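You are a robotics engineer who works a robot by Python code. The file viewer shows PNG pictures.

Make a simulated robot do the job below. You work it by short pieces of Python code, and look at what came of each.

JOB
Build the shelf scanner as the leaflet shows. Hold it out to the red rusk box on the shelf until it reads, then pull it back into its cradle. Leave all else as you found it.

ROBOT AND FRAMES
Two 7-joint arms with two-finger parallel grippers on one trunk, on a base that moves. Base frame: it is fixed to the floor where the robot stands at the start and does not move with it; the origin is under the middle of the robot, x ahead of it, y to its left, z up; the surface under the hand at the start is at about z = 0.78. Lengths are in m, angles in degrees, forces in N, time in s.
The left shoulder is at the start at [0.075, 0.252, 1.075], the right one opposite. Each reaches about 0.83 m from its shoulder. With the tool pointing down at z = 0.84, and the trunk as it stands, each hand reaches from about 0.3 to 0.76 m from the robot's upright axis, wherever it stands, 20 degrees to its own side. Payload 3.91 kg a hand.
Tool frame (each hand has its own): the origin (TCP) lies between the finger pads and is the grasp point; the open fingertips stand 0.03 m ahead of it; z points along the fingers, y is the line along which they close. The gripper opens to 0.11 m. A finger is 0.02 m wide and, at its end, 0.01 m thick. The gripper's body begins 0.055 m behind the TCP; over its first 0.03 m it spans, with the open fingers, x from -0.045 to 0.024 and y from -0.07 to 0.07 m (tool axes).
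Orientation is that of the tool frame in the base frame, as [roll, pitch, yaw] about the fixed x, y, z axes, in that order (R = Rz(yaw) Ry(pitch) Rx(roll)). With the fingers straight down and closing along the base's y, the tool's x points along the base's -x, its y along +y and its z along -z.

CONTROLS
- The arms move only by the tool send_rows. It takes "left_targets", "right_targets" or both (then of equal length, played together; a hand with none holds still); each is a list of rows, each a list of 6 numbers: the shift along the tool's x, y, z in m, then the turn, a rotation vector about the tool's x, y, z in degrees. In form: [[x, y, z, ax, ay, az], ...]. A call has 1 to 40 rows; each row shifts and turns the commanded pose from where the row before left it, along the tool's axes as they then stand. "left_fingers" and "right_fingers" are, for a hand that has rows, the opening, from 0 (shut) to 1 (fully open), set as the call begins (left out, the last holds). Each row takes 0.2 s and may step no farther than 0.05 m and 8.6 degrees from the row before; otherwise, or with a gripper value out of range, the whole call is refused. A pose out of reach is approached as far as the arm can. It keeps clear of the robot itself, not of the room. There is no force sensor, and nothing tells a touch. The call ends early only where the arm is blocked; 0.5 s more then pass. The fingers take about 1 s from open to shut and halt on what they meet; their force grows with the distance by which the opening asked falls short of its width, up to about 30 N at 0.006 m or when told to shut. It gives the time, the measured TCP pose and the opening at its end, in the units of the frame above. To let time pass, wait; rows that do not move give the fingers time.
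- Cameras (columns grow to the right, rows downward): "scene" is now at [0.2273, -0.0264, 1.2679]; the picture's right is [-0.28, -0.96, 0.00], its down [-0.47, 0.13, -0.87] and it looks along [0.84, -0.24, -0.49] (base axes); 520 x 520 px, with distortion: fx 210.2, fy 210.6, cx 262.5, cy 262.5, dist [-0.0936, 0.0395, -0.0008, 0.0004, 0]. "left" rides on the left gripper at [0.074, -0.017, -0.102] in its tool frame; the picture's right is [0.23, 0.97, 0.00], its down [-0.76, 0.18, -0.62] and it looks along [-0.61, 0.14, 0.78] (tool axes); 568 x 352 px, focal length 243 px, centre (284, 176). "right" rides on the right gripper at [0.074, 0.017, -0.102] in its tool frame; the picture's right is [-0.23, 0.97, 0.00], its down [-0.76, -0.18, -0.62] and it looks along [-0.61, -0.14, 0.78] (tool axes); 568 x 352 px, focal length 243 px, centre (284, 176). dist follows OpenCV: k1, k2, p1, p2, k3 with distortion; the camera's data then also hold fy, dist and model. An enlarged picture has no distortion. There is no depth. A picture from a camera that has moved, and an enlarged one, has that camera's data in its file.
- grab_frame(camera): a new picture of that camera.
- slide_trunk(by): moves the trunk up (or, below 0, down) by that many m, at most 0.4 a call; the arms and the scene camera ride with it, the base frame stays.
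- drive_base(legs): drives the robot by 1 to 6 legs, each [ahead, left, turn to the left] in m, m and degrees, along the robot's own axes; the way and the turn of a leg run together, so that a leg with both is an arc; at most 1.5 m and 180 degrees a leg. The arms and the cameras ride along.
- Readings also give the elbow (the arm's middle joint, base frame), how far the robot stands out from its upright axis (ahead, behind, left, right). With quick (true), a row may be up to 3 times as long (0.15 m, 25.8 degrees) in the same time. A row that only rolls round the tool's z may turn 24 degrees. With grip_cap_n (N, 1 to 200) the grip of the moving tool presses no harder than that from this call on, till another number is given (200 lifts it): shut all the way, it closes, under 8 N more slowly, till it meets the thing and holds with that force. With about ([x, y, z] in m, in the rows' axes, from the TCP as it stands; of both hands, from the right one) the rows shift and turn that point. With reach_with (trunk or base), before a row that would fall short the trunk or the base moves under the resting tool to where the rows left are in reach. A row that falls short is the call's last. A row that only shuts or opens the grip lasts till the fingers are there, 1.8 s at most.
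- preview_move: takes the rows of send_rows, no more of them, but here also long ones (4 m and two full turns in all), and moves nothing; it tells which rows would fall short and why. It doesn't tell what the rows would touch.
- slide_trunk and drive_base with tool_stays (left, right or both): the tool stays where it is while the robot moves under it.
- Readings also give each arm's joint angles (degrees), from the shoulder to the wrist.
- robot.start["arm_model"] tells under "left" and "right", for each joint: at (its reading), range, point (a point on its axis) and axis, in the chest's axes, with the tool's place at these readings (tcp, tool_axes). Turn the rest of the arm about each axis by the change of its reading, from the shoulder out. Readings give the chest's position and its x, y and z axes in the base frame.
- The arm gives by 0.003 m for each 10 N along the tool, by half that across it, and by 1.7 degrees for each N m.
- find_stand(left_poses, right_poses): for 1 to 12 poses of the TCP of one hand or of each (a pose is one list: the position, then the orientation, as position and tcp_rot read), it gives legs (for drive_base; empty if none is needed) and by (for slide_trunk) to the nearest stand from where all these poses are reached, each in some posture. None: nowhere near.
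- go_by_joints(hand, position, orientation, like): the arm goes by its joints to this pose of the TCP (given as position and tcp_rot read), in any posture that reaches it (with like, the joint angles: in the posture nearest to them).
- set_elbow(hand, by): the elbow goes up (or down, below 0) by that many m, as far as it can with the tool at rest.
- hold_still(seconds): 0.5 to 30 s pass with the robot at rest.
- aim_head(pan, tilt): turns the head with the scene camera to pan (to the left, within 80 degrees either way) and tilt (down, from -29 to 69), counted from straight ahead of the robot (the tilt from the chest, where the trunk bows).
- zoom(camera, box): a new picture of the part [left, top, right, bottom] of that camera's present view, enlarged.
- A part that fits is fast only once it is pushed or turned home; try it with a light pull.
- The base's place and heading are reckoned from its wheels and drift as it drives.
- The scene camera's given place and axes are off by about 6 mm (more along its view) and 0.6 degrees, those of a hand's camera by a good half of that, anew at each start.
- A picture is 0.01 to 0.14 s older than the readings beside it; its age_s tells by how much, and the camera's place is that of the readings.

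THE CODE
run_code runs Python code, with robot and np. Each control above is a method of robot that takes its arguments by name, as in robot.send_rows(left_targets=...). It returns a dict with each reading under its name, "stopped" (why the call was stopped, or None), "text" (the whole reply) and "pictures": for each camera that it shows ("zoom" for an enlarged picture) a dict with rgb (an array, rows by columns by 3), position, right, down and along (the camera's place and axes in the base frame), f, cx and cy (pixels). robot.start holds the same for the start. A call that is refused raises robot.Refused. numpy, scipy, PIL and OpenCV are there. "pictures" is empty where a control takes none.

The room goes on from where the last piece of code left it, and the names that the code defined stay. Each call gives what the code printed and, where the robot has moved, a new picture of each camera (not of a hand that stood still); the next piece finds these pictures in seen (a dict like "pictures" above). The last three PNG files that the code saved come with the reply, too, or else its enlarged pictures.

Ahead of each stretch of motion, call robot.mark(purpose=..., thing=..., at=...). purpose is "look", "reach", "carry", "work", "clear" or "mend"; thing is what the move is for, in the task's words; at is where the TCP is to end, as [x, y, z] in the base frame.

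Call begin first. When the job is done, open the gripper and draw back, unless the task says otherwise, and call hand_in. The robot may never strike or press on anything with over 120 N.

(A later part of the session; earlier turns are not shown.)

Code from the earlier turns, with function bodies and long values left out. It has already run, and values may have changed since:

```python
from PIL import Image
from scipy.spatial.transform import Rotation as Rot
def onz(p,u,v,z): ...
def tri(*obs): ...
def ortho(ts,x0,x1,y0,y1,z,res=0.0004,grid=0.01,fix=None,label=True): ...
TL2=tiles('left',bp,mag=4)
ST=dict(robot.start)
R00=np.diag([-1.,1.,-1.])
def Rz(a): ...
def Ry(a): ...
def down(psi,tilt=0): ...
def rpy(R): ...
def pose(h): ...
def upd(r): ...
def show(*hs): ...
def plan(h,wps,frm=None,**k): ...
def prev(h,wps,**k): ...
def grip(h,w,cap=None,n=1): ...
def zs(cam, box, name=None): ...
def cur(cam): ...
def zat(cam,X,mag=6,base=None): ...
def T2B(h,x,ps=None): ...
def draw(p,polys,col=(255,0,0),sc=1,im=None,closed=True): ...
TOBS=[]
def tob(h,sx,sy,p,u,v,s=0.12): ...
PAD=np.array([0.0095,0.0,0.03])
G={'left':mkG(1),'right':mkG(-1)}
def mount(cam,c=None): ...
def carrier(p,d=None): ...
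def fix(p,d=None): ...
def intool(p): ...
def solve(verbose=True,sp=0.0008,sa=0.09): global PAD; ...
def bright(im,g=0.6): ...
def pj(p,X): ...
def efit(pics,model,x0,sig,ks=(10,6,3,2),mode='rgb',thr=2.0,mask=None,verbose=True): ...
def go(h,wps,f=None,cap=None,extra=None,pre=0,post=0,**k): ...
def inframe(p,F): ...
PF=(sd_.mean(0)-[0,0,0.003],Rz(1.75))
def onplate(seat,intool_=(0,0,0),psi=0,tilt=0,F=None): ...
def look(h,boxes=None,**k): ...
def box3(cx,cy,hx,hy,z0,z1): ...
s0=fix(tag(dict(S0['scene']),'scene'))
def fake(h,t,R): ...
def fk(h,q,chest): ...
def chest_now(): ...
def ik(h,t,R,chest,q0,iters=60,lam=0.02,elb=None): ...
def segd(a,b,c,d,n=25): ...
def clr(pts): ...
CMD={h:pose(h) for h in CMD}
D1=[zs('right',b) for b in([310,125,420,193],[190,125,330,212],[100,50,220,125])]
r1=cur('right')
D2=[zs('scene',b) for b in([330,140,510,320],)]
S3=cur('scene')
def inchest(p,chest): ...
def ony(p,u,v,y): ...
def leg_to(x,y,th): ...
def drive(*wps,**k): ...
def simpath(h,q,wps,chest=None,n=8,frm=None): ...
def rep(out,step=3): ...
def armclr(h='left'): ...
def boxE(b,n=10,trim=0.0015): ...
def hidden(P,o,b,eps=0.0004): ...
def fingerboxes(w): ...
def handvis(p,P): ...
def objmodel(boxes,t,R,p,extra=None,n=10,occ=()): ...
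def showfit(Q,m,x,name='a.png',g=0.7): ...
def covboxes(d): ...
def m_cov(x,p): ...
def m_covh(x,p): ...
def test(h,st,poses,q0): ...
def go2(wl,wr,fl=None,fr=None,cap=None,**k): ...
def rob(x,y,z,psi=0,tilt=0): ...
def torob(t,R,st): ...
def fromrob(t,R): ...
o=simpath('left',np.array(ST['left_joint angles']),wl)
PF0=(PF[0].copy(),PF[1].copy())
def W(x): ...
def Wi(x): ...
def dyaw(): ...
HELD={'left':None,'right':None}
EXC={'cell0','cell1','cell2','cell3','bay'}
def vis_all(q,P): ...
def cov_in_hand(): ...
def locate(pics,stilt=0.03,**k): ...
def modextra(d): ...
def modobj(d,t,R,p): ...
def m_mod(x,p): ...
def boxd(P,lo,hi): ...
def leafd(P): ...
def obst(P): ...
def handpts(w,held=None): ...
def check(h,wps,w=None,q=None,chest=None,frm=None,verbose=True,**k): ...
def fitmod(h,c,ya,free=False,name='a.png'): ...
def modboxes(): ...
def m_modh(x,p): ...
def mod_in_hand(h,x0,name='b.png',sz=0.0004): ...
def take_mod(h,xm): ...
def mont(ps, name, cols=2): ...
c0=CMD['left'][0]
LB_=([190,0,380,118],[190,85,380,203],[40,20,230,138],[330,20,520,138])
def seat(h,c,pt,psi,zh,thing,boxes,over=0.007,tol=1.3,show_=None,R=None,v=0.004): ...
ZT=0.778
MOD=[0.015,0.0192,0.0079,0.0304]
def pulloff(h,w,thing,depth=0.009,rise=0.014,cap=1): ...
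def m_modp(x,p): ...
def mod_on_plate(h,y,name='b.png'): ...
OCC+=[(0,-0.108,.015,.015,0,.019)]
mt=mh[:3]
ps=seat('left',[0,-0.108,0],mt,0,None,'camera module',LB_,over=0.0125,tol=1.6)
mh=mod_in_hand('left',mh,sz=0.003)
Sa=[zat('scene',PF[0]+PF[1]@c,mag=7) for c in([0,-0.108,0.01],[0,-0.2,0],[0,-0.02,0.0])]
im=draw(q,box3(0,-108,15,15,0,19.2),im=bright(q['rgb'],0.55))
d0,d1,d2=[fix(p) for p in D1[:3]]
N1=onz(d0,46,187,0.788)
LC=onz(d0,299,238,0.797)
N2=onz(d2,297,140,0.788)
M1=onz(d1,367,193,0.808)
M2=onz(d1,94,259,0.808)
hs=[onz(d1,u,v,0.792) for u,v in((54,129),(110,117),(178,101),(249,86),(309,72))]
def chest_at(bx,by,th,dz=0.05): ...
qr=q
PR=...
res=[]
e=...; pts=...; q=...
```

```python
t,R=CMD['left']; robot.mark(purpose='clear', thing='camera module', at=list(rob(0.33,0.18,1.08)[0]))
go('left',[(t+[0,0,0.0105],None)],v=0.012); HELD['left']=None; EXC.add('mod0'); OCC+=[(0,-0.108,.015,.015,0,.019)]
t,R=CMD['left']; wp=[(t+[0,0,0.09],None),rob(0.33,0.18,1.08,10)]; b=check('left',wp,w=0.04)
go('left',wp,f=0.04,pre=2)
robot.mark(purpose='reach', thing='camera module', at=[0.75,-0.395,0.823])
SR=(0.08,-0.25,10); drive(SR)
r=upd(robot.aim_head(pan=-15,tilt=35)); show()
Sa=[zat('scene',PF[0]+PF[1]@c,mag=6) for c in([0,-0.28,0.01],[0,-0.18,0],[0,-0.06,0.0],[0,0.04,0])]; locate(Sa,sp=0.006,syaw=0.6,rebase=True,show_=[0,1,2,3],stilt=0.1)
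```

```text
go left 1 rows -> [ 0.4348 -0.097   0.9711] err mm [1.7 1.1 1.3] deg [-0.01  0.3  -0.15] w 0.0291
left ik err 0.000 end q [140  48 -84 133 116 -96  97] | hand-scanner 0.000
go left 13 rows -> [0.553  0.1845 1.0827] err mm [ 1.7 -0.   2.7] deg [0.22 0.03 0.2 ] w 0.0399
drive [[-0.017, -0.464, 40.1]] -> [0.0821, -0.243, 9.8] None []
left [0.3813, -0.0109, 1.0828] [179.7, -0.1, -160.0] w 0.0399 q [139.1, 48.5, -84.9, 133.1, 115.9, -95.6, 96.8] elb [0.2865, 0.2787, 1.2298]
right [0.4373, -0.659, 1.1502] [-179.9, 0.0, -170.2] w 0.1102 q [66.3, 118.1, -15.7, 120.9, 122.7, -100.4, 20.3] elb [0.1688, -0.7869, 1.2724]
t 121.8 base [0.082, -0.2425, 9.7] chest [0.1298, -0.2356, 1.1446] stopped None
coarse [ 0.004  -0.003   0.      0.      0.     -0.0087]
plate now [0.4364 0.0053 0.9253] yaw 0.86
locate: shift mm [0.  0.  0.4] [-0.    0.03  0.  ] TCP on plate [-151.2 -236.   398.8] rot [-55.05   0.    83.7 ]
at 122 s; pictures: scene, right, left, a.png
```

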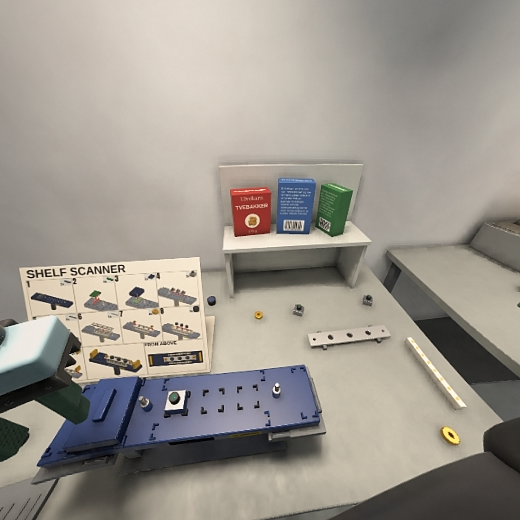

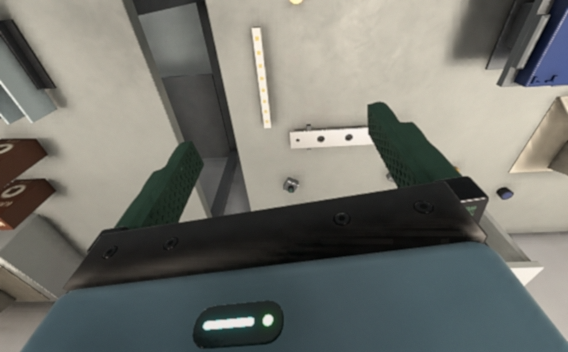

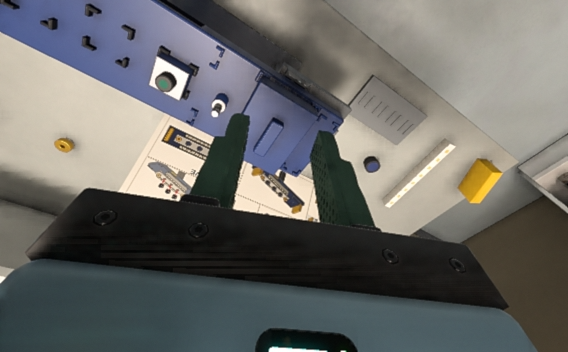

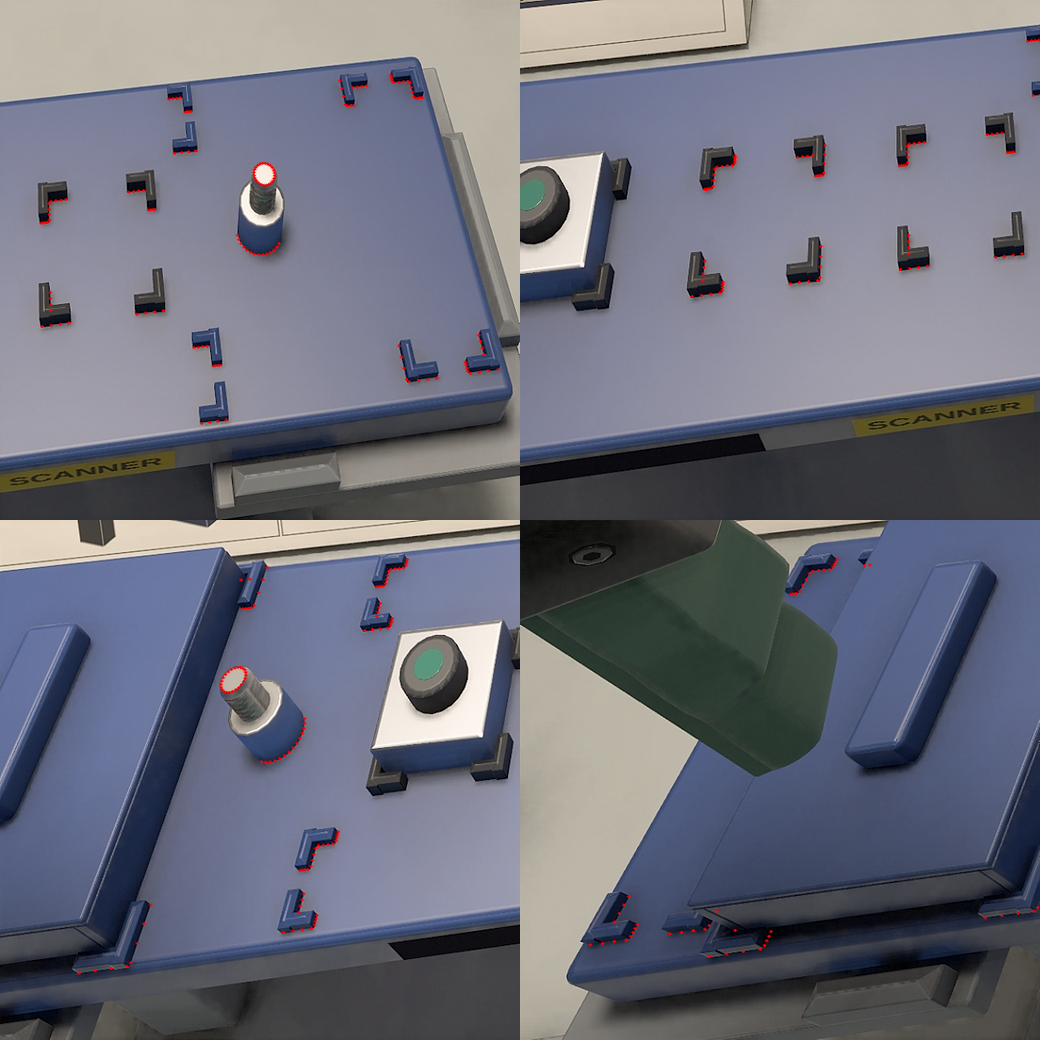

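```python
M1w=W([0.7495,-0.395,0.78]); BLw=W([0.426,0.357,0.78]); print(M1w,BLw,dyaw())
wr=[(M1w+[-0.04,-0.03,0.2],down(-21+dyaw())),(M1w+[0,0,0.095],None)]
wl=[(BLw+[0,-0.05,0.24],down(8.7+dyaw())),(BLw+[0,0,0.12],None)]
b=check('right',wr,w=0.05,blend=0.06); b=check('left',wl,w=0.036,blend=0.06)
robot.mark(purpose='reach', thing='camera module', at=list(M1w+[0,0,0.0425]))
go2(wl,wr,fl=0.036,fr=0.05,blend=0.06); show('right')
def fitmod(h,c,ya,name='a.png',sz=0.003):
    b=cur(h); P=[zat(h,np.array(c)+[0,0,0.015],mag=4,base=b)]; q=fix(P[0])
    x=efit([q],m_mod,[c[0],c[1],ZT,np.radians(ya)]+MOD,[.004,.004,.0002,.1]+[1e-6]*4,ks=(24,14,8,4,2),thr=1.0,verbose=False)
    x=efit([q],m_mod,x,[.004,.004,sz,.1]+[1e-6]*4,ks=(3,2),thr=1.0); showfit([q],m_mod,x,name); CMD[h]=carrier(P[0])
    print('yaw',np.degrees(x[3]),'part-hand',((x[:3]-CMD[h][0])*1000).round(1)); return x
xm=fitmod('right',M1w,-21+dyaw())
FR2=[zat('right',T2B('right',[0,s*0.027,0.022]),mag=5.5) for s in(-1,1)]
mont([draw(intool(p),[np.array([[sx*PAD[0],s*(p['w']['right']/2+PAD[1]),PAD[2]]]) for sx in(1,-1) for s in(1,-1)],im=bright(p['rgb'],0.7)) for p in FR2],'b.png')
```

```text
[ 0.7489 -0.4038  0.78  ] [0.4372 0.3532 0.78  ] -0.8934337677909996
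right ik err 0.005 end q [-65 146  80  68  93 -79  65] | arm-shelf 0.034, hand-shelf 0.034, hand-table 0.063
left ik err 0.000 end q [117  81 -98  95  89 -82  13] | hand-scanner 0.060
go2 left 14 rows -> [0.4375 0.355  0.9008] err [0.3 1.8 0.8] w 0.0358
go2 right 14 rows -> [ 0.7488 -0.4044  0.8739] err [-0.1 -0.6 -1.1] w 0.0496
right [0.7488, -0.4044, 0.8739] [-179.9, 0.1, 158.0] w 0.0496 q [-66.1, 146.9, 81.5, 66.2, 91.7, -79.9, 64.7] elb [0.5069, -0.5883, 1.1165]
t 125.1 base [0.082, -0.2425, 9.7] chest [0.1296, -0.2358, 1.1451] stopped None
efit n 93 med px 0.41 x [ 0.7486 -0.4007  0.775  -0.5111  0.015   0.0192  0.0079  0.0304]
yaw -29.285163260869094 part-hand [  0.4   3.2 -98.5]
at 125 s; pictures: scene, right, left, a.png, b.png
```

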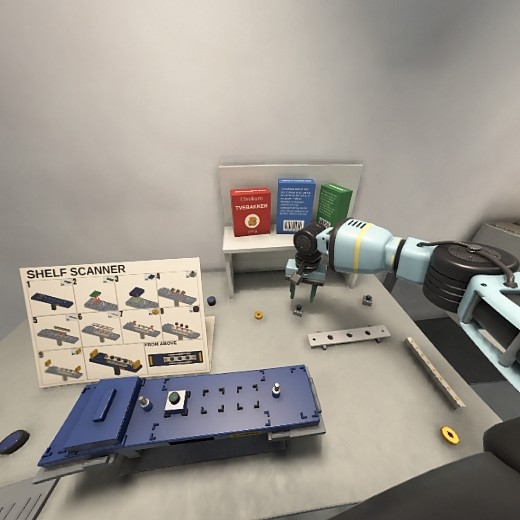

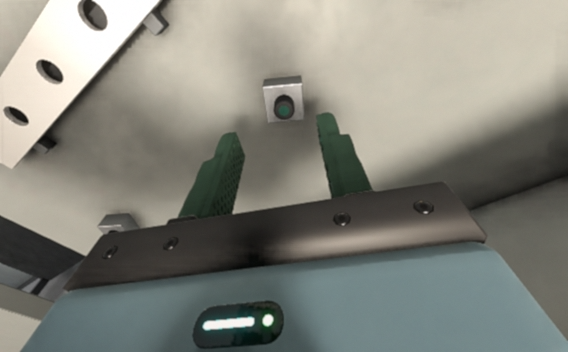

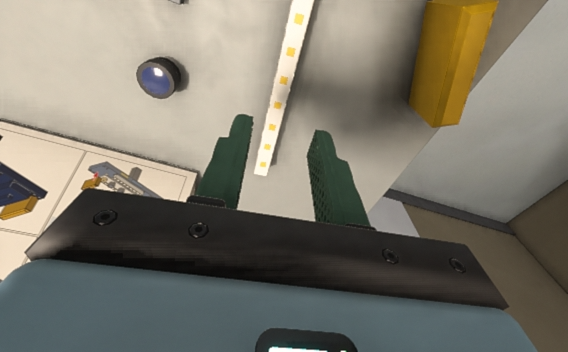

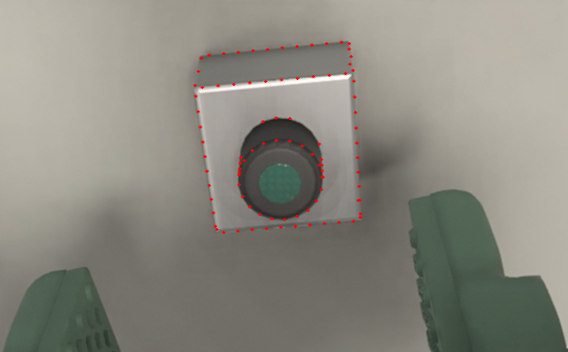

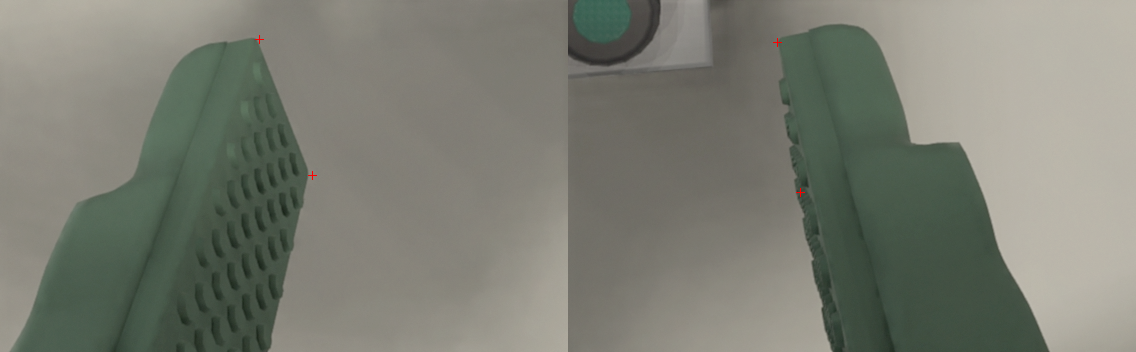

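```python
FL2=[zat('left',T2B('left',[0,s*0.02,0.022]),mag=5.5) for s in(-1,1)]
mont([draw(intool(p),[np.array([[sx*PAD[0],s*(p['w']['left']/2+PAD[1]),PAD[2]]]) for sx in(1,-1) for s in(1,-1)],im=bright(p['rgb'],0.7)) for p in FL2],'b.png')
for p in FL2+FR2: print(pj(intool(p),np.array([[sx*PAD[0],s*(p['w'][p['cam']]/2+PAD[1]),PAD[2]] for s in(-1,1) for sx in(1,-1)])).round(1).tolist())
```

```text
[[296.6, 43.5], [271.3, 198.3], [628.6, 112.7], [579.0, 257.1]]
[[-69.1, -29.0], [-94.6, 126.9], [265.2, 40.7], [215.3, 186.1]]
[[258.8, 38.6], [312.1, 174.9], [692.6, -50.3], [715.9, 98.9]]
[[-228.1, 131.1], [-174.3, 268.3], [208.9, 41.6], [232.3, 191.9]]
at 125 s; pictures: b.png
```

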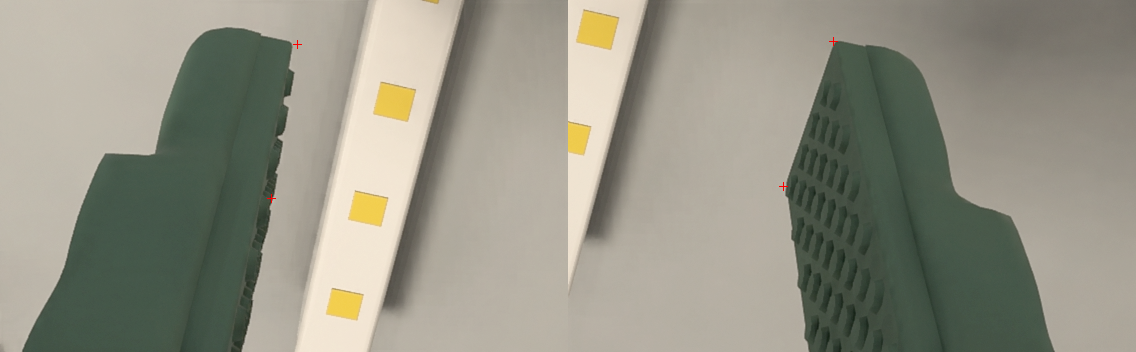

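```python
old={h:mount(h)[0].copy() for h in G}
tob('left',1,-1,FL2[0],292,42,.06); tob('left',1,1,FL2[1],267,41,.06); tob('left',-1,1,FL2[1],218,186,.06)
tob('right',1,-1,FR2[0],256,38,.06); tob('right',-1,-1,FR2[0],308,175,.06); tob('right',1,1,FR2[1],211,38,.06)
TOBS[:]=[o[:5]+(0.06,) for o in TOBS]
solve(['sF','sN','trF','post'])
for h in G: print(h,((mount(h)[0]-old[h])*1000).round(2))
ZT=0.779; xm=fitmod('right',xm[:3],-29.3)
```

```text
left t mm [ 1.6 -0.1  1.5] r deg [-0.24 -0.1   0.27] sd [0.5 0.5 0.6] [0.16 0.16 0.08]
right t mm [ 4.5  1.3 -5.7] r deg [-0.16 -0.3  -0.57] sd [0.5 0.6 0.6] [0.21 0.18 0.09]
scene t mm [ 0.8  3.1 -3.6] r deg [-0.32  0.07  0.02] sd [2.6 2.7 2.5] [0.37 0.31 0.24]
pad [0.0098 0.0008 0.0301] tool res mm [0.1 0.  0.2 0.2 0.3 0.2 0.2 0.7 0.  0.1 0.1 0.1 0.1 0.1 0.  0.2 0.2] cost 21.2
('postL', 0) [ 0.4317 -0.0489  0.9638] sd [0.8 0.7 1.6] res s0.2 l0.2 r0.2 l0.0
('postR', 0) [ 0.4385 -0.2686  0.963 ] sd [2.1 1.1 3.6] res s0.1 r0.1
('sFL', 0) [0.4596 0.0238 0.9294] sd [1.1 0.8 2.2] res s0.1 l0.0 r0.1 l0.0
('sFR', 0) [ 0.4607 -0.0039  0.9291] sd [1.1 0.7 2.1] res s0.1 l0.2 r0.1 l0.0
('sNL', 0) [0.3998 0.0221 0.9296] sd [0.7 0.7 2. ] res s0.1 l0.3 r0.2 l0.0
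('sNR', 0) [ 0.4005 -0.0058  0.9295] sd [0.7 0.7 1.9] res s0.1 l0.3 r0.2 l0.0
('trFL', 0) [0.3976 0.2666 0.7869] sd [0.7 0.7 2. ] res s0.1 l0.2 l0.1 l0.2
('trFR', 0) [0.4013 0.1371 0.787 ] sd [0.7 1.  1.5] res s0.3 l0.1 l0.2
left [ 0.85  0.13 -1.19]
right [ 0.48  0.46 -1.32]
efit n 93 med px 0.46 x [ 0.7481 -0.4003  0.7761 -0.5132  0.015   0.0192  0.0079  0.0304]
yaw -29.402549700349617 part-hand [ -0.1   3.6 -97.4]
at 125 s; pictures: a.png
```

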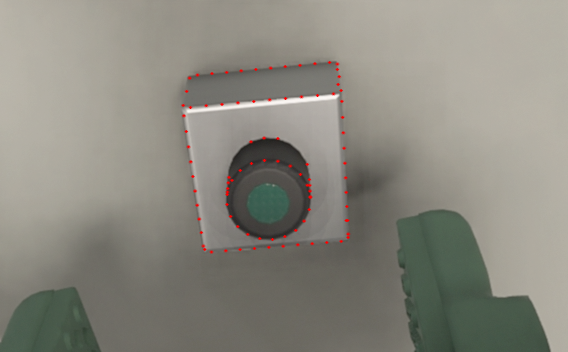

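```python
PF=(np.array([*PF[0][:2],0.9275]),PF[1]); PF0=(np.array([*PF0[0][:2],0.9275]),PF0[1]); ZT=0.7775; tip=np.array([0,0,0.0308])
def take_mod(h,xm):
    go(h,[([xm[0],xm[1],xm[2]+0.042],down(np.degrees(xm[3])))],v=0.02)
    grip(h,0); assert 0.027<ST[h+'_grip_width']<0.032
    x=mod_in_hand(h,[0,0,0.0425,0,0,0],sz=0.002); HELD[h]=(modboxes(),x[:3],R00); return x
mh=take_mod('right',xm); mt=mh[:3]
robot.mark(purpose='carry', thing='camera module', at=list(onplate([0,-0.168,0],mt)[0]))
c0=CMD['right'][0]; mid=np.array([0.56,-0.50,1.06])
wp=[(c0+[-0.005,0,0.07],None),(mid,down(-15))]; b=check('right',wp); prev('right',wp)
# joint-space change of posture: look at the tool's way
o=simpath('right',np.array(ST['right_joint angles']),wp); qa=o[-1][3]; print(qa.round())
tb,Rb=onplate([0,-0.168,0.10],mt); qb,e,_=ik('right',tb,Rb,chest_now(),qr); print(qb.round(),e)
for s in np.linspace(0,1,7): p_,R_,pts,_=fk('right',qa+s*(qb-qa),chest_now()); print(p_.round(3),R_[:,2].round(2),pts[3].round(2))
```

```text
go right 4 rows -> [ 0.7488 -0.4041  0.874 ] err mm [ 0.7 -3.8 55.9] deg [-0.18 -0.14  7.4 ] w 0.0496
grip right 0.0 [0.7488, -0.4043, 0.874] None
Traceback (most recent call last):
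  File "code87", line 6, in <module>
    mh=take_mod('right',xm); mt=mh[:3]
  File "code87", line 4, in take_mod
    grip(h,0); assert 0.027<ST[h+'_grip_width']<0.032
                      ^^^^^^^^^^^^^^^^^^^^^^^^^^^^^^^
AssertionError
at 126 s; pictures: scene, right
```

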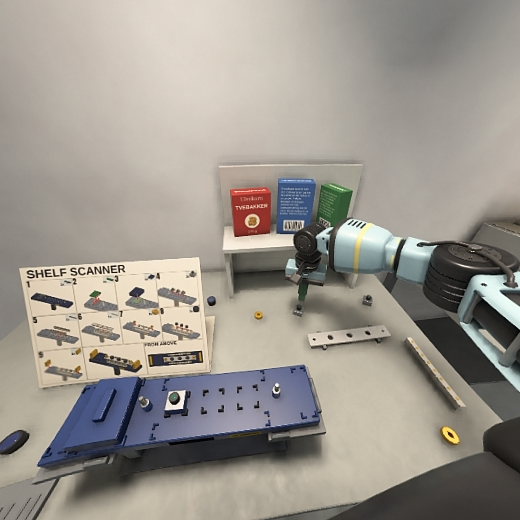

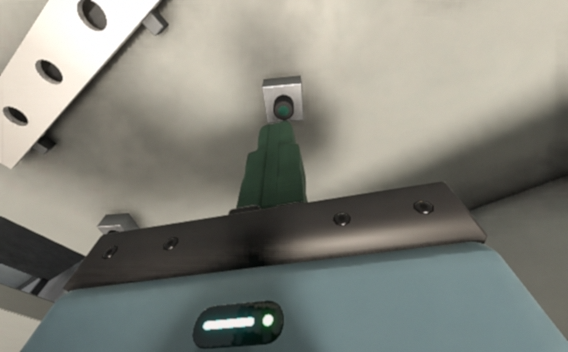

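```python
_go=go
def go(h,wps,lim=0.02,**k):
    r=_go(h,wps,**k); e=np.linalg.norm(pose(h)[0]-CMD[h][0])
    if 'short' in r['text'] or e>lim:
        print([l for l in r['text'].split('\n') if not any(l.startswith(s) for s in('left_','right_','chest','trunk','robot','stands','head','clock'))]); CMD[h]=pose(h); raise RuntimeError('fell short')
    return r
CMD['right']=pose('right'); c0=CMD['right'][0]
for mid,mid2 in(([0.60,-0.52,1.03],[0.66,-0.46,1.02]),([0.55,-0.62,1.05],[0.6,-0.55,1.05])):
    wp=[(np.array(mid),down(-22))]; prev('right',wp)
    o=simpath('right',np.array(ST['right_joint angles']),wp); qa=o[-1][3]; print(qa.round(),o[-1][1])
    qb,e,_=ik('right',np.array(mid2),down(-25),chest_now(),qr); print(qb.round(),e)
    for s in np.linspace(0,1,7): p_,R_,pts,_=fk('right',qa+s*(qb-qa),chest_now()); print(p_.round(3),R_[:,2].round(2),pts[3].round(2))
```

```text
8 rows: every row is in reach
[-48. 114.  86. 109.  99. -97.  75.] 1.9035953384012915e-10
[129.  52. -94.  95.  98. -95.  78.] 3.1333167087894205e-11
[ 0.6  -0.52  1.03] [ 0.  0. -1.] [ 0.39 -0.74  1.18]
[ 0.59  -0.627  1.047] [ 0.03 -0.05 -1.  ] [ 0.33 -0.78  1.2 ]
[ 0.568 -0.686  1.02 ] [ 0.02  0.07 -1.  ] [ 0.28 -0.8   1.16]
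[ 0.572 -0.667  0.972] [-0.01  0.24 -0.97] [ 0.28 -0.8   1.1 ]
[ 0.602 -0.589  0.949] [-0.07  0.33 -0.94] [ 0.34 -0.77  1.07]
[ 0.634 -0.502  0.968] [-0.1   0.25 -0.96] [ 0.41 -0.73  1.09]
[ 0.66 -0.46  1.02] [ 0.  0. -1.] [ 0.45 -0.68  1.18]
10 rows: every row is in reach
[ -44.   97.   88.  114.   99. -105.   63.] 2.629416977391731e-10
[ 133.   69.  -92.  107.  100. -101.   73.] 1.5234246353877525e-09
[ 0.55 -0.62  1.05] [ 0.  0. -1.] [ 0.31 -0.79  1.16]
[ 0.54  -0.652  1.046] [-0.    0.02 -1.  ] [ 0.28 -0.8   1.15]
[ 0.537 -0.66   1.028] [-0.01  0.1  -0.99] [ 0.27 -0.81  1.13]
[ 0.547 -0.638  1.009] [-0.03  0.18 -0.98] [ 0.29 -0.8   1.11]
[ 0.566 -0.597  1.005] [-0.05  0.21 -0.98] [ 0.32 -0.79  1.1 ]
[ 0.585 -0.56   1.019] [-0.04  0.15 -0.99] [ 0.36 -0.77  1.12]
[ 0.6  -0.55  1.05] [ 0.  0. -1.] [ 0.38 -0.75  1.18]
at 126 s; pictures: scene
```

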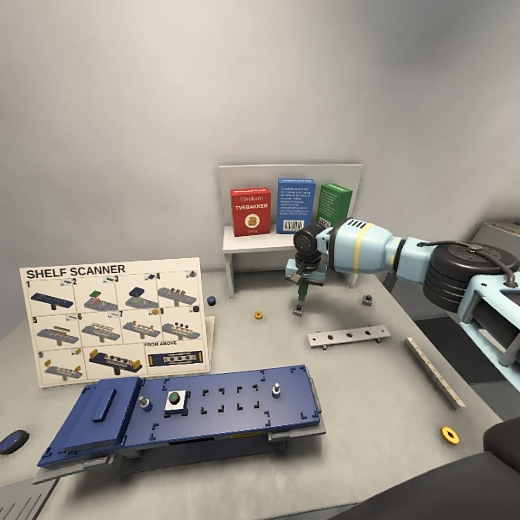

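```python
M2w=W([0.772,-0.652,ZT])
robot.mark(purpose='mend', thing='right arm posture', at=[0.62,-0.60,1.04])
go('right',[(np.array([0.55,-0.62,1.05]),down(-22))],f=0.05)
tb=np.array([0.62,-0.60,1.04]); qb,e,_=ik('right',tb,down(-27),chest_now(),qr); print(qb.round())
r=upd(robot.go_by_joints(hand='right',position=tb.tolist(),orientation=rpy(down(-27)).tolist(),like=qb.tolist())); show('right'); CMD['right']=pose('right')
wp=[(M2w+[-0.02,0.005,0.17],down(-27)),(M2w+[0,0,0.095],None)]; b=check('right',wp,blend=0.06); prev('right',wp)
robot.mark(purpose='reach', thing='camera module', at=list(M2w+[0,0,0.0425]))
assert ST['right_joint angles'][0]>60
go('right',wp,blend=0.06); show('right')
xm=fitmod('right',M2w,-28)
```

```text
go right 10 rows -> [ 0.5485 -0.6217  1.0528] err mm [-1.5 -1.7  2.8] deg [0.26 0.11 0.3 ] w 0.0499
[ 132.   72.  -93.  100.   97. -101.   65.]
right [0.6203, -0.5999, 1.0373] [-180.0, -0.2, 152.9] w 0.0499 q [-39.1, 108.2, 82.8, 99.8, 99.3, -102.6, 65.4] elb [0.3654, -0.7614, 1.1595]
t 135.7 base [0.082, -0.2425, 9.7] chest [0.1333, -0.2344, 1.122] stopped None
right ik err 0.000 end q [-61 129  78  51  98 -81  36] | hand-shelf 0.007, arm-shelf 0.009, hand-boxes 0.058, arm-boxes 0.059, hand-table 0.060
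8 rows: every row is in reach
Traceback (most recent call last):
  File "code89", line 8, in <module>
    assert ST['right_joint angles'][0]>60
           ^^^^^^^^^^^^^^^^^^^^^^^^^^^^^^
AssertionError
at 136 s; pictures: scene, right
```

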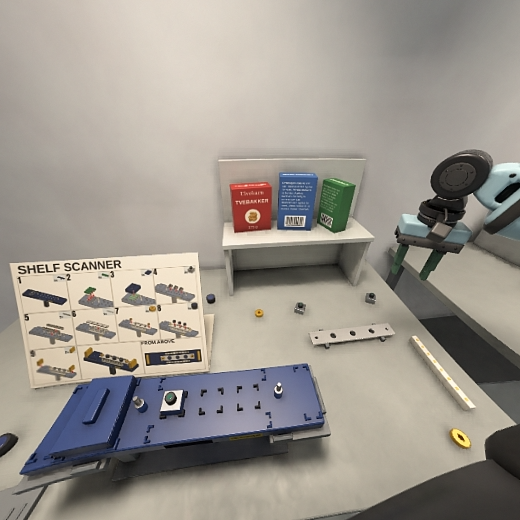

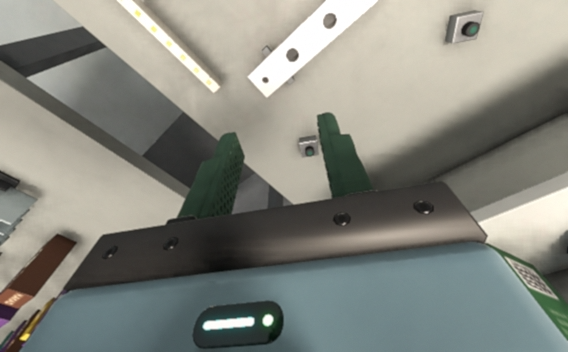

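```python
print(r['text']); print(robot.start['arm_model']['right']['range'])
print(fk('right',qb,chest_now())[:1], fk('right',ST['right_joint angles'],chest_now())[0])
import inspect
try: print(inspect.signature(robot.go_by_joints), robot.go_by_joints.__doc__)
except Exception as e: print(e)
```

```text
clock: 135.7
left_position: [0.4354, 0.3543, 0.8968]
left_tcp_rot: [-179.9, -0.2, -172.0]
left_grip_width: 0.0358
left_joint angles: [146.1, 80.6, -125.0, 96.4, 93.6, -81.6, 12.4]
left_elbow: [0.1319, 0.3466, 1.1306]
right_position: [0.6203, -0.5999, 1.0373]
right_tcp_rot: [-180.0, -0.2, 152.9]
right_grip_width: 0.0499
right_joint angles: [-39.1, 108.2, 82.8, 99.8, 99.3, -102.6, 65.4]
right_elbow: [0.3654, -0.7614, 1.1595]
trunk travel left (down, up): [-0.376, 0.139]
robot x, y, heading: [0.082, -0.2425, 9.7]
stands out: [0.522, 0.3, 0.638, 0.626]
chest position: [0.1333, -0.2344, 1.122]
chest axes: [[0.8629, 0.1465, -0.4837], [-0.1674, 0.9859, 0.0001], [0.4769, 0.0809, 0.8752]]
head pan, tilt: [-15.1, 34.9]
[[-66.0, 170.0], [-23.0, 147.0], [-147.0, 147.0], [2.0, 144.0], [-164.0, 164.0], [-115.0, 115.0], [-172.0, 172.0]]
(array([ 0.6194, -0.5996,  1.0012]),) [ 0.6187 -0.6002  1.0383]
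(**given) None
at 136 s; pictures: none, as the robot has not moved
```

```python
def tocur(p):
    q=dict(fix(p)); D=PF[1]@PF0[1].T; q.update(position=W(q['position']),right=D@q['right'],down=D@q['down'],along=D@q['along']); return q
Zh=zs('scene',[205,150,385,330]); Image.fromarray(Zh['rgb']).save('a.png')
qa=np.array(ST['right_joint angles'])
for tb,psi in(([0.62,-0.60,1.10],-27),([0.66,-0.62,1.02],-27),([0.68,-0.64,0.97],-27),([0.44,-0.25,1.12],0),([0.55,-0.62,1.12],-27)):
  for up in(None,0.1,-0.1):
    qb,e,pts=ik('right',np.array(tb),down(psi),chest_now(),qr)
    if up: qb,e,pts=ik('right',np.array(tb),down(psi),chest_now(),qb,elb=pts[3]+[0,0,up])
    Pp=np.array([fk('right',qa+s*(qb-qa),chest_now())[0] for s in np.linspace(0,1,21)]); a,b=Pp[0],Pp[-1]
    dev=max(np.linalg.norm(p-a-np.clip((p-a)@(b-a)/((b-a)@(b-a)),0,1)*(b-a)) for p in Pp)
    print(tb,qb.round().astype(int),'e%.3f dev %.3f sink %.3f'%(e,dev,min(a[2],b[2])-Pp[:,2].min()))
```

```text
[0.62, -0.6, 1.1] [ 142   68  -89   95  101 -112   65] e0.000 dev 0.135 sink 0.018
[0.62, -0.6, 1.1] [ 169   65 -125   95  110 -100   62] e0.000 dev 0.123 sink 0.041
[0.62, -0.6, 1.1] [ 136   68  -81   95   99 -114   65] e0.000 dev 0.138 sink 0.015
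[0.66, -0.62, 1.02] [ 134   68  -93   89   95 -101   58] e0.000 dev 0.144 sink 0.053
[0.66, -0.62, 1.02] [ 166   62 -138   89  110  -85   55] e0.000 dev 0.129 sink 0.088
[0.66, -0.62, 1.02] [ 104   65  -53   89   83 -114   58] e0.000 dev 0.162 sink 0.041
[0.68, -0.64, 0.97] [128  68 -95  84  93 -94  53] e0.000 dev 0.145 sink 0.040
[0.68, -0.64, 0.97] [ 159   61 -140   84  110  -79   50] e0.000 dev 0.127 sink 0.078
[0.68, -0.64, 0.97] [  96   63  -49   84   78 -109   52] e0.000 dev 0.168 sink 0.027
[0.44, -0.25, 1.12] [144  26 -80 116 120 -98 104] e0.000 dev 0.097 sink 0.036
[0.44, -0.25, 1.12] [161  26 -97 116 129 -85  95] e0.000 dev 0.084 sink 0.024
[0.44, -0.25, 1.12] [ 128   21  -62  116  113 -113  112] e0.000 dev 0.117 sink 0.055
[0.55, -0.62, 1.12] [ 163   77 -105  106  108 -114   68] e0.000 dev 0.099 sink 0.000
[0.55, -0.62, 1.12] [ 169   77 -112  106  109 -113   68] e0.000 dev 0.099 sink 0.000
[0.55, -0.62, 1.12] [ 163   77 -105  106  108 -114   68] e0.000 dev 0.099 sink 0.000
at 136 s; pictures: a.png
```

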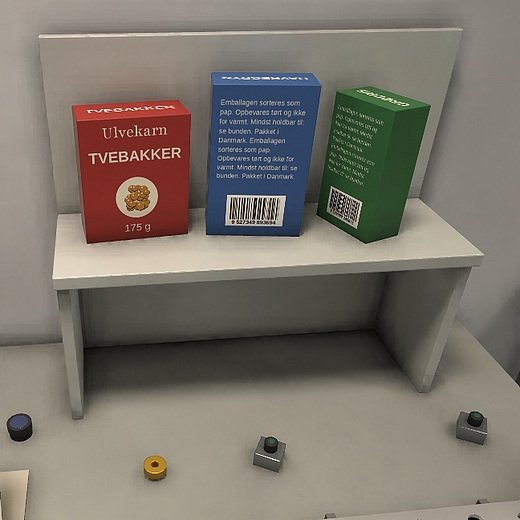

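```python
zh=fix(Zh); dd=tocur(D2[0])
FLs=tri((zh,52,279),(dd,80,237)); FRs=tri((zh,485,255),(dd,503,290)); print(FLs,FRs,Wi(FLs[0]),Wi(FRs[0]))
print('feet',Wi(onz(zh,424,393,ZT)),Wi(onz(zh,77,420,ZT)))
for n,a,b in(('red BL',(86,243),(102,211)),('red BR',(188,234),(197,218)),('red TL',(76,120),(144,112)),('red TR',(191,113),(247,117)),('red TLb',(71,105),(133,95)),('panel TL',(38,35),(123,28)),('green BR',(365,244),(374,257))):
    X,e=tri((zh,*a),(dd,*b)); print(n,Wi(X),e)
Rm=down(-28,-12); wp=[(M2w-Rm[:,2]*0.15,Rm),(M2w-Rm[:,2]*0.095,None),(M2w-Rm[:,2]*0.042,None)]; prev('right',wp); b=check('right',wp,blend=0.05)
```

```text
(array([ 0.8335, -0.1655,  0.9856]), [0.0038, 0.0038]) (array([ 0.8394, -0.6475,  0.9859]), [0.0037, 0.0037]) [ 0.8304 -0.1554  0.9856] [ 0.8438 -0.6373  0.9859]
feet [ 0.8415 -0.62    0.7775] [ 0.8277 -0.1639  0.7775]
red BL [ 0.9066 -0.189   0.9864] [0.003, 0.003]
red BR [ 0.9038 -0.3077  0.9953] [0.0036, 0.0036]
red TL [ 0.9057 -0.19    1.1265] [0.0029, 0.0029]
red TR [ 0.927 -0.311  1.125] [0.0028, 0.0028]
red TLb [ 0.9559 -0.1826  1.1281] [0.0025, 0.0025]
panel TL [ 0.999  -0.1511  1.1918] [0.0034, 0.0034]
green BR [ 0.8649 -0.5048  0.9944] [0.0038, 0.0038]
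9 rows: every row is in reach
right ik err 0.000 end q [-64 123  75  68  86 -65  51] | hand-table 0.005, hand-shelf 0.025, arm-shelf 0.038
at 136 s; pictures: scene
```

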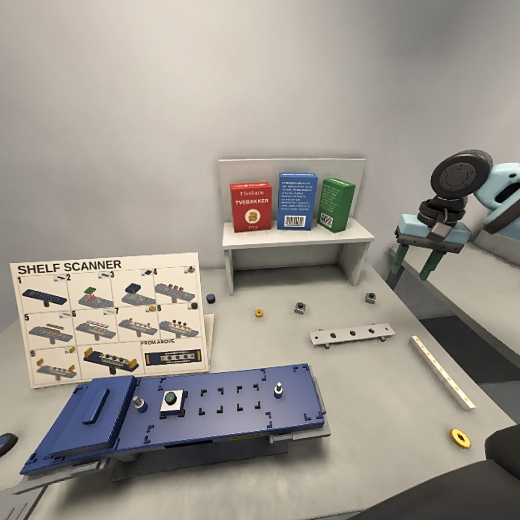

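```python
robot.mark(purpose='reach', thing='camera module', at=list(M2w+[0,0,0.0425]))
tp=M2w+[0,0,0.0115]
go('right',[(tp-Rm[:,2]*0.14,Rm),(tp-Rm[:,2]*0.078,None)],blend=0.05); show('right')
xm=fitmod('right',M2w,-28)
```

```text
go right 7 rows -> [ 0.7521 -0.6522  0.8681] err mm [-1.   1.3  2.8] deg [-0.01 -0.22  0.02] w 0.0499
right [0.7521, -0.6522, 0.8681] [179.9, 12.2, 152.0] w 0.0499 q [-52.7, 121.1, 63.8, 73.1, 90.1, -65.9, 52.8] elb [0.4281, -0.7158, 1.1359]
t 138.1 base [0.082, -0.2425, 9.7] chest [0.1323, -0.2339, 1.127] stopped None
efit n 96 med px 0.61 x [ 0.7646 -0.6582  0.778  -0.5108  0.015   0.0192  0.0079  0.0304]
yaw -29.268243337933775 part-hand [ 12.8  -5.6 -89.9]
at 138 s; pictures: scene, right, a.png
```

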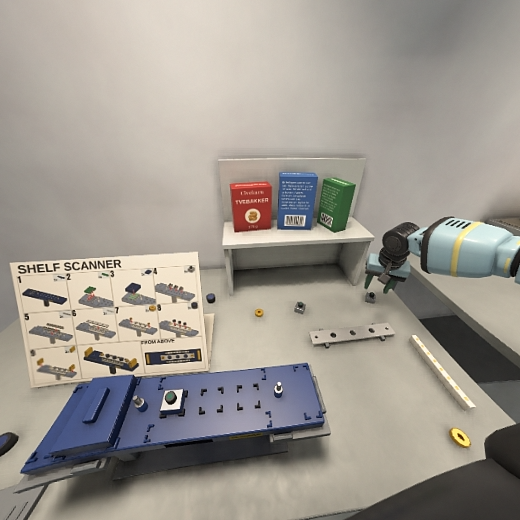

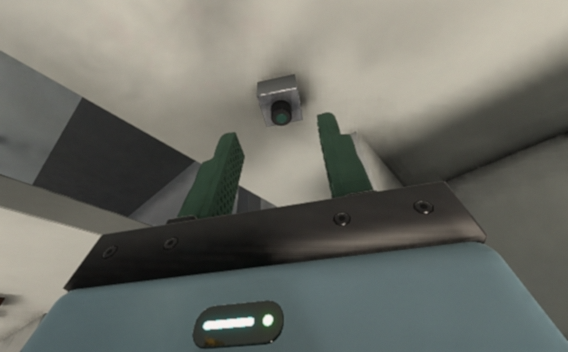

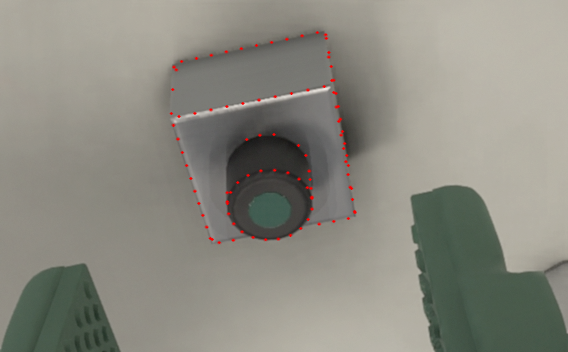

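```python
RB=[R00]
def m_modh(x,p): return modobj(MOD,x[:3],Rot.from_rotvec(x[3:6]).as_matrix()@RB[0],p)
def take_mod(h,xm,tilt=0):
    ya=np.degrees(xm[3]); R=down(ya,tilt); t=xm[:3]+[0,0,0.0112]-R@tip
    wp=[(t,R)]; r=robot.preview_move(**{h+'_targets':plan(h,wp,frm=CMD[h],v=0.02)[0]}); assert 'every row' in r['text'],r['text']
    go(h,wp,v=0.02); grip(h,0); assert 0.027<ST[h+'_grip_width']<0.032
    RB[0]=R.T@Rz(ya); x=mod_in_hand(h,list(R.T@(xm[:3]-t))+[0,0,0],sz=0.002); HELD[h]=(modboxes(),x[:3],RB[0]); return x
mh=take_mod('right',xm,-12); mt=mh[:3]
robot.mark(purpose='carry', thing='camera module', at=list(onplate([0,-0.168,0],mt,tilt=-12)[0]))
c0,Rc=CMD['right']; wp=[(c0-Rc[:,2]*0.08,None),(np.array([0.58,-0.62,1.07]),down(-22,-6))]; b=check('right',wp)
go('right',wp); show('right')
qa=np.array(ST['right_joint angles'])
for z in(0.10,0.14,0.18):
  tb,Rb=onplate([0,-0.19,z],mt,tilt=-12)
  for up in(None,0.05):
    qb,e,pts=ik('right',tb,Rb,chest_now(),qr)
    if up: qb,e,pts=ik('right',tb,Rb,chest_now(),qb,elb=pts[3]+[0,0,up])
    Pp=np.array([fk('right',qa+s*(qb-qa),chest_now())[0] for s in np.linspace(0,1,21)]); a,b=Pp[0],Pp[-1]
    dev=max(np.linalg.norm(p-a-np.clip((p-a)@(b-a)/((b-a)@(b-a)),0,1)*(b-a)) for p in Pp)
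    print(tb,qb.round().astype(int),'e%.3f dev %.3f sink %.3f'%(e,dev,min(a[2],b[2])-Pp[:,2].min()),'low over plate',Pp[Pp[:,1]>-0.40,2].min().round(3))
```

```text
go right 4 rows -> [ 0.7617 -0.6557  0.8184] err mm [ 2.7 -0.6 -0.9] deg [-0.05 -0.09  0.47] w 0.0499
grip right 0.029 [0.762, -0.6561, 0.8196] None
efit n 54 med px 0.94 x [ 0.0049  0.      0.0394  0.0003  0.0006 -0.0006]
right ik err 0.000 end q [-14 102  58 110  99 -99  61] | hand-table 0.024, hand-shelf 0.029, arm-shelf 0.043
go right 10 rows -> [ 0.5812 -0.6197  1.0702] err mm [1.2 0.3 0.2] deg [-0.13 -0.06 -0.31] w 0.029
right [0.5812, -0.6197, 1.0702] [-179.9, 6.1, 157.7] w 0.029 q [-10.9, 102.3, 54.5, 110.2, 99.1, -98.2, 61.6] elb [0.3158, -0.7831, 1.1923]
t 143.1 base [0.0821, -0.2425, 9.7] chest [0.1305, -0.2346, 1.1388] stopped None
[ 0.4359 -0.1847  1.067 ] [138  13 -85 118 101 -94 114] e0.000 dev 0.082 sink 0.078 low over plate 1.026
[ 0.4359 -0.1847  1.067 ] [146  13 -93 118 106 -85 112] e0.000 dev 0.075 sink 0.068 low over plate 1.031
[ 0.4359 -0.1847  1.107 ] [142  13 -82 115 106 -96 112] e0.000 dev 0.076 sink 0.065 low over plate 1.052
[ 0.4359 -0.1847  1.107 ] [150  14 -90 115 111 -88 109] e0.000 dev 0.072 sink 0.057 low over plate 1.071
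[ 0.4359 -0.1847  1.147 ] [146  13 -80 111 111 -98 109] e0.000 dev 0.074 sink 0.052 low over plate 1.074
[ 0.4359 -0.1847  1.147 ] [154  14 -88 111 115 -91 106] e0.000 dev 0.072 sink 0.044 low over plate 1.092
at 143 s; pictures: scene, right, b.png
```

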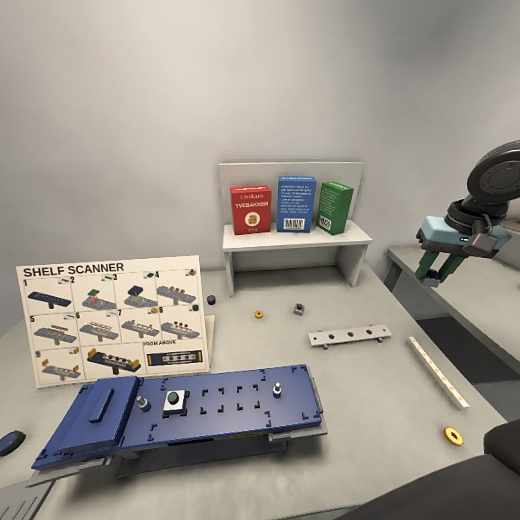

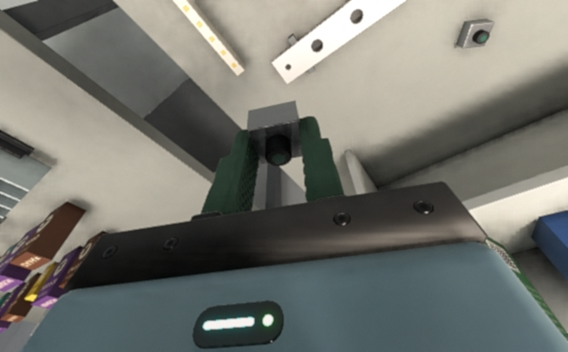

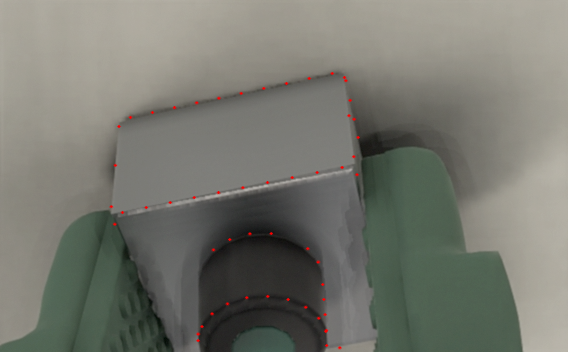

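```python
for z,up in((0.14,0.09),(0.18,0.07),(0.22,0.05),(0.26,0.03)):
    tb,Rb=onplate([0,-0.175,z],mt,tilt=-12)
    qb,e,pts=ik('right',tb,Rb,chest_now(),qr); qb,e,pts=ik('right',tb,Rb,chest_now(),qb,elb=pts[3]+[0,0,up])
    Pp=np.array([fk('right',qa+s*(qb-qa),chest_now())[0] for s in np.linspace(0,1,21)]); sink=min(Pp[0,2],Pp[-1,2])-Pp[:,2].min(); print(tb,qb.round(),sink)
    if sink>0.046: continue
    try:
        r=upd(robot.go_by_joints(hand='right',position=tb.tolist(),orientation=rpy(Rb).tolist(),like=qb.tolist())); break
    except robot.Refused as ex: print('refused',ex)
show(); CMD.update({h:pose(h) for h in CMD})
```

```text
[ 0.4356 -0.1697  1.107 ] [156.  11. -95. 112. 115. -82. 107.] 0.05379546382520073
[ 0.4356 -0.1697  1.147 ] [156.  12. -90. 108. 117. -88. 104.] 0.04476108584634497
refused it found no way there; nothing moved
[ 0.4356 -0.1697  1.187 ] [157.  11. -86. 103. 119. -94. 102.] 0.037795759465593104
refused it found no way there; nothing moved
[ 0.4356 -0.1697  1.227 ] [ 158.   10.  -82.   97.  120. -101.  100.] 0.0323335726889844
refused it found no way there; nothing moved
left [0.4365, 0.3543, 0.8998] [-179.7, 0.0, -172.1] w 0.0358 q [143.4, 79.5, -127.0, 95.3, 93.8, -78.2, 12.2] elb [0.1336, 0.3488, 1.1493]
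right [0.5812, -0.6197, 1.0702] [-179.9, 6.1, 157.7] w 0.029 q [-10.9, 102.3, 54.5, 110.2, 99.1, -98.2, 61.6] elb [0.3158, -0.7831, 1.1923]
t 143.1 base [0.0821, -0.2425, 9.7] chest [0.1305, -0.2346, 1.1388] stopped None
at 143 s; pictures: scene
```

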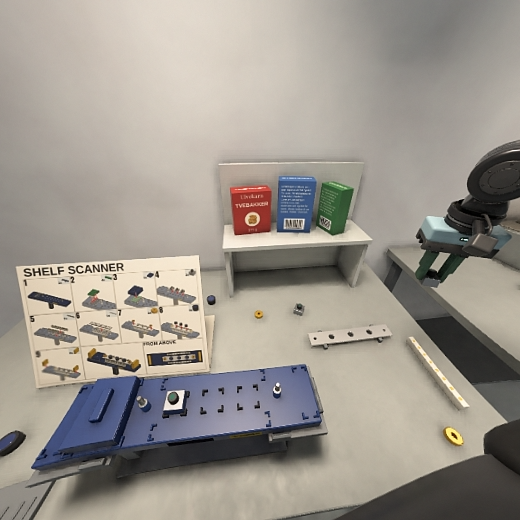

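```python
for y in(-0.228,-0.168):
    wp=[onplate([0,y,0.10],mt,tilt=-12),onplate([0,y,0.0],mt,tilt=-12)]; r_=prev('right',wp)
o=simpath('right',np.array(ST['right_joint angles']),wp); rep(o,2)
```

```text
14 rows: right hand would fall short: row 10, 11, 12 (row 10: joint 2 at its end (1 is at the shoulder); short by 0.029 m and 2.0 degrees; another posture of the arm reaches the last pose; with reach_with the robot looks for a place from which the rows are in reach)
16 rows: right hand would fall short: row 10, 11, 12, 13, 14 (row 10: joint 2 at its end (1 is at the shoulder); short by 0.017 m and 1.0 degrees; another posture of the arm reaches the last pose; with reach_with the robot looks for a place from which the rows are in reach)
[ 0.563 -0.563  1.07 ] e0.000 clr 0.522 [-12 106  55 118 102 -95  70] elb [ 0.329 -0.773  1.211]
[ 0.545 -0.506  1.069] e0.000 clr 0.482 [-13 113  57 124 105 -90  77] elb [ 0.349 -0.755  1.235]
[ 0.527 -0.45   1.069] e0.000 clr 0.448 [-14 121  59 128 108 -85  85] elb [ 0.373 -0.725  1.264]
[ 0.509 -0.393  1.069] e0.000 clr 0.419 [-16 130  62 129 110 -80  92] elb [ 0.399 -0.684  1.292]
[ 0.491 -0.336  1.068] e0.000 clr 0.397 [-17 141  66 129 112 -77  98] elb [ 0.421 -0.633  1.317]
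[ 0.473 -0.28   1.068] e0.022 clr 0.385 [-31 146  82 127 107 -84 107] elb [ 0.465 -0.597  1.28 ]
[ 0.455 -0.223  1.067] e0.104 clr 0.386 [-30 146  82 126 105 -80 111] elb [ 0.464 -0.597  1.282]
[ 0.438 -0.17   1.055] e0.183 clr 0.378 [-32 146  82 127 101 -76 116] elb [ 0.469 -0.597  1.273]
[ 0.436 -0.163  0.997] e0.195 clr 0.345 [-44 146  82 129  91 -78 120] elb [ 0.492 -0.593  1.22 ]
[ 0.436 -0.163  0.967] e0.202 clr 0.344 [-65 146 102 130  80 -96 119] elb [ 0.506 -0.591  1.123]
at 143 s; pictures: scene
```

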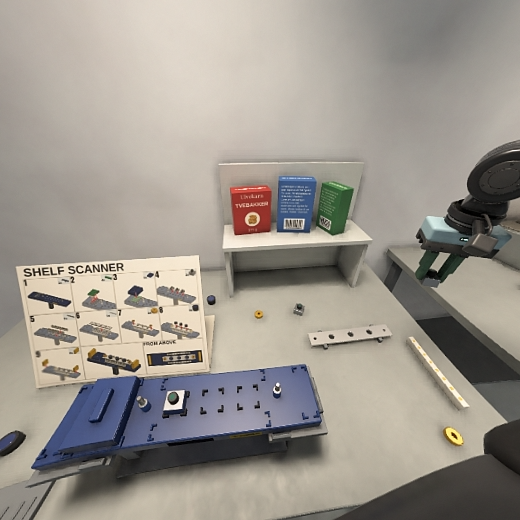

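```python
cands=[]; ch_=chest_now(); t0_,R0_=pose('right')
for dx in(-0.03,0,0.03):
  for dy in(-0.03,0,0.04):
    for dz in(-0.12,-0.08,-0.04,0):
      for psi,tl in((-15,-12),):
        tb=t0_+[dx,dy,dz]; Rb=down(psi,tl); q0,e,pts=ik('right',tb,Rb,ch_,[120,75,-80,105,99,-100,65],iters=30)
        for up in(0,-0.04,-0.08):
            qb=q0
            if up: qb,e,_=ik('right',tb,Rb,ch_,q0,elb=pts[3]+[0,0,up],iters=35)
            if e>0.001 or qb[1]>84 or qb[5]<-112: continue
            F_=[fk('right',qa+s*(qb-qa),ch_) for s in np.linspace(0,1,11)]; Pp=np.array([f[0] for f in F_]); tilt=max(np.degrees(np.arccos(f[1][:,2]@R0_[:,2])) for f in F_)
            a,b=Pp[0],Pp[-1]; dev=max(np.linalg.norm(p-a-np.clip((p-a)@(b-a)/((b-a)@(b-a)+1e-9),0,1)*(b-a)) for p in Pp)
            cands.append((round(np.abs(qb-qa).max()),round(min(a[2],b[2])-Pp[:,2].min(),3),round(dev,3),round(tilt,1),tb,Rb,qb))
cands.sort(key=lambda c:c[0]+1000*c[1]+500*c[2])
for c in cands[:8]: print(c[:4],c[4].round(3),c[6].round())
```

```text
(124, np.float64(0.004), np.float64(0.054), np.float64(6.0)) [ 0.551 -0.58   1.03 ] [ 113.   83.  -69.  126.   89. -100.   66.]
(123, np.float64(0.001), np.float64(0.063), np.float64(6.0)) [ 0.581 -0.58   0.99 ] [106.  80. -69. 121.  83. -94.  64.]
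(128, np.float64(0.0), np.float64(0.058), np.float64(6.0)) [ 0.611 -0.65   0.99 ] [109.  84. -73. 110.  83. -91.  50.]
(125, np.float64(0.004), np.float64(0.058), np.float64(6.0)) [ 0.581 -0.62   1.03 ] [114.  84. -71. 117.  87. -98.  57.]
(124, np.float64(0.001), np.float64(0.066), np.float64(6.0)) [ 0.611 -0.62   0.99 ] [106.  81. -69. 112.  82. -93.  55.]
(120, np.float64(0.009), np.float64(0.059), np.float64(6.0)) [ 0.581 -0.58   1.03 ] [ 109.   79.  -65.  120.   86. -101.   64.]
(127, np.float64(0.0), np.float64(0.064), np.float64(6.0)) [ 0.581 -0.58   0.95 ] [102.  81. -72. 122.  79. -89.  65.]
(122, np.float64(0.0), np.float64(0.074), np.float64(6.0)) [ 0.611 -0.58   0.95 ] [ 99.  76. -68. 115.  77. -90.  62.]
at 143 s; pictures: none, as the robot has not moved
```

```python
robot.mark(purpose='mend', thing='right arm posture', at=cands[1][4].tolist())
for c in (cands[1],cands[0],cands[5],cands[2]):
    try:
        r=upd(robot.go_by_joints(hand='right',position=c[4].tolist(),orientation=rpy(c[5]).tolist(),like=c[6].tolist())); break
    except robot.Refused as ex: print('refused',ex)
show(); CMD.update({h:pose(h) for h in CMD})
wp=[(np.array([0.52,-0.42,1.06]),None),onplate([0,-0.168,0.09],mt,tilt=-12),onplate([0,-0.168,0.0],mt,tilt=-12)]; r_=prev('right',wp)
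```

```text
left [0.4366, 0.3543, 0.9002] [-179.7, 0.0, -172.1] w 0.0358 q [143.7, 79.9, -125.7, 95.7, 93.6, -79.4, 12.3] elb [0.1329, 0.3516, 1.1459]
right [0.5819, -0.5805, 0.9906] [179.8, 11.7, 165.1] w 0.029 q [102.0, 79.8, -62.9, 121.1, 82.8, -96.2, 64.1] elb [0.329, -0.7836, 1.1155]
t 147.9 base [0.082, -0.2425, 9.7] chest [0.1309, -0.2346, 1.134] stopped None
15 rows: every row is in reach
at 148 s; pictures: scene, right
```

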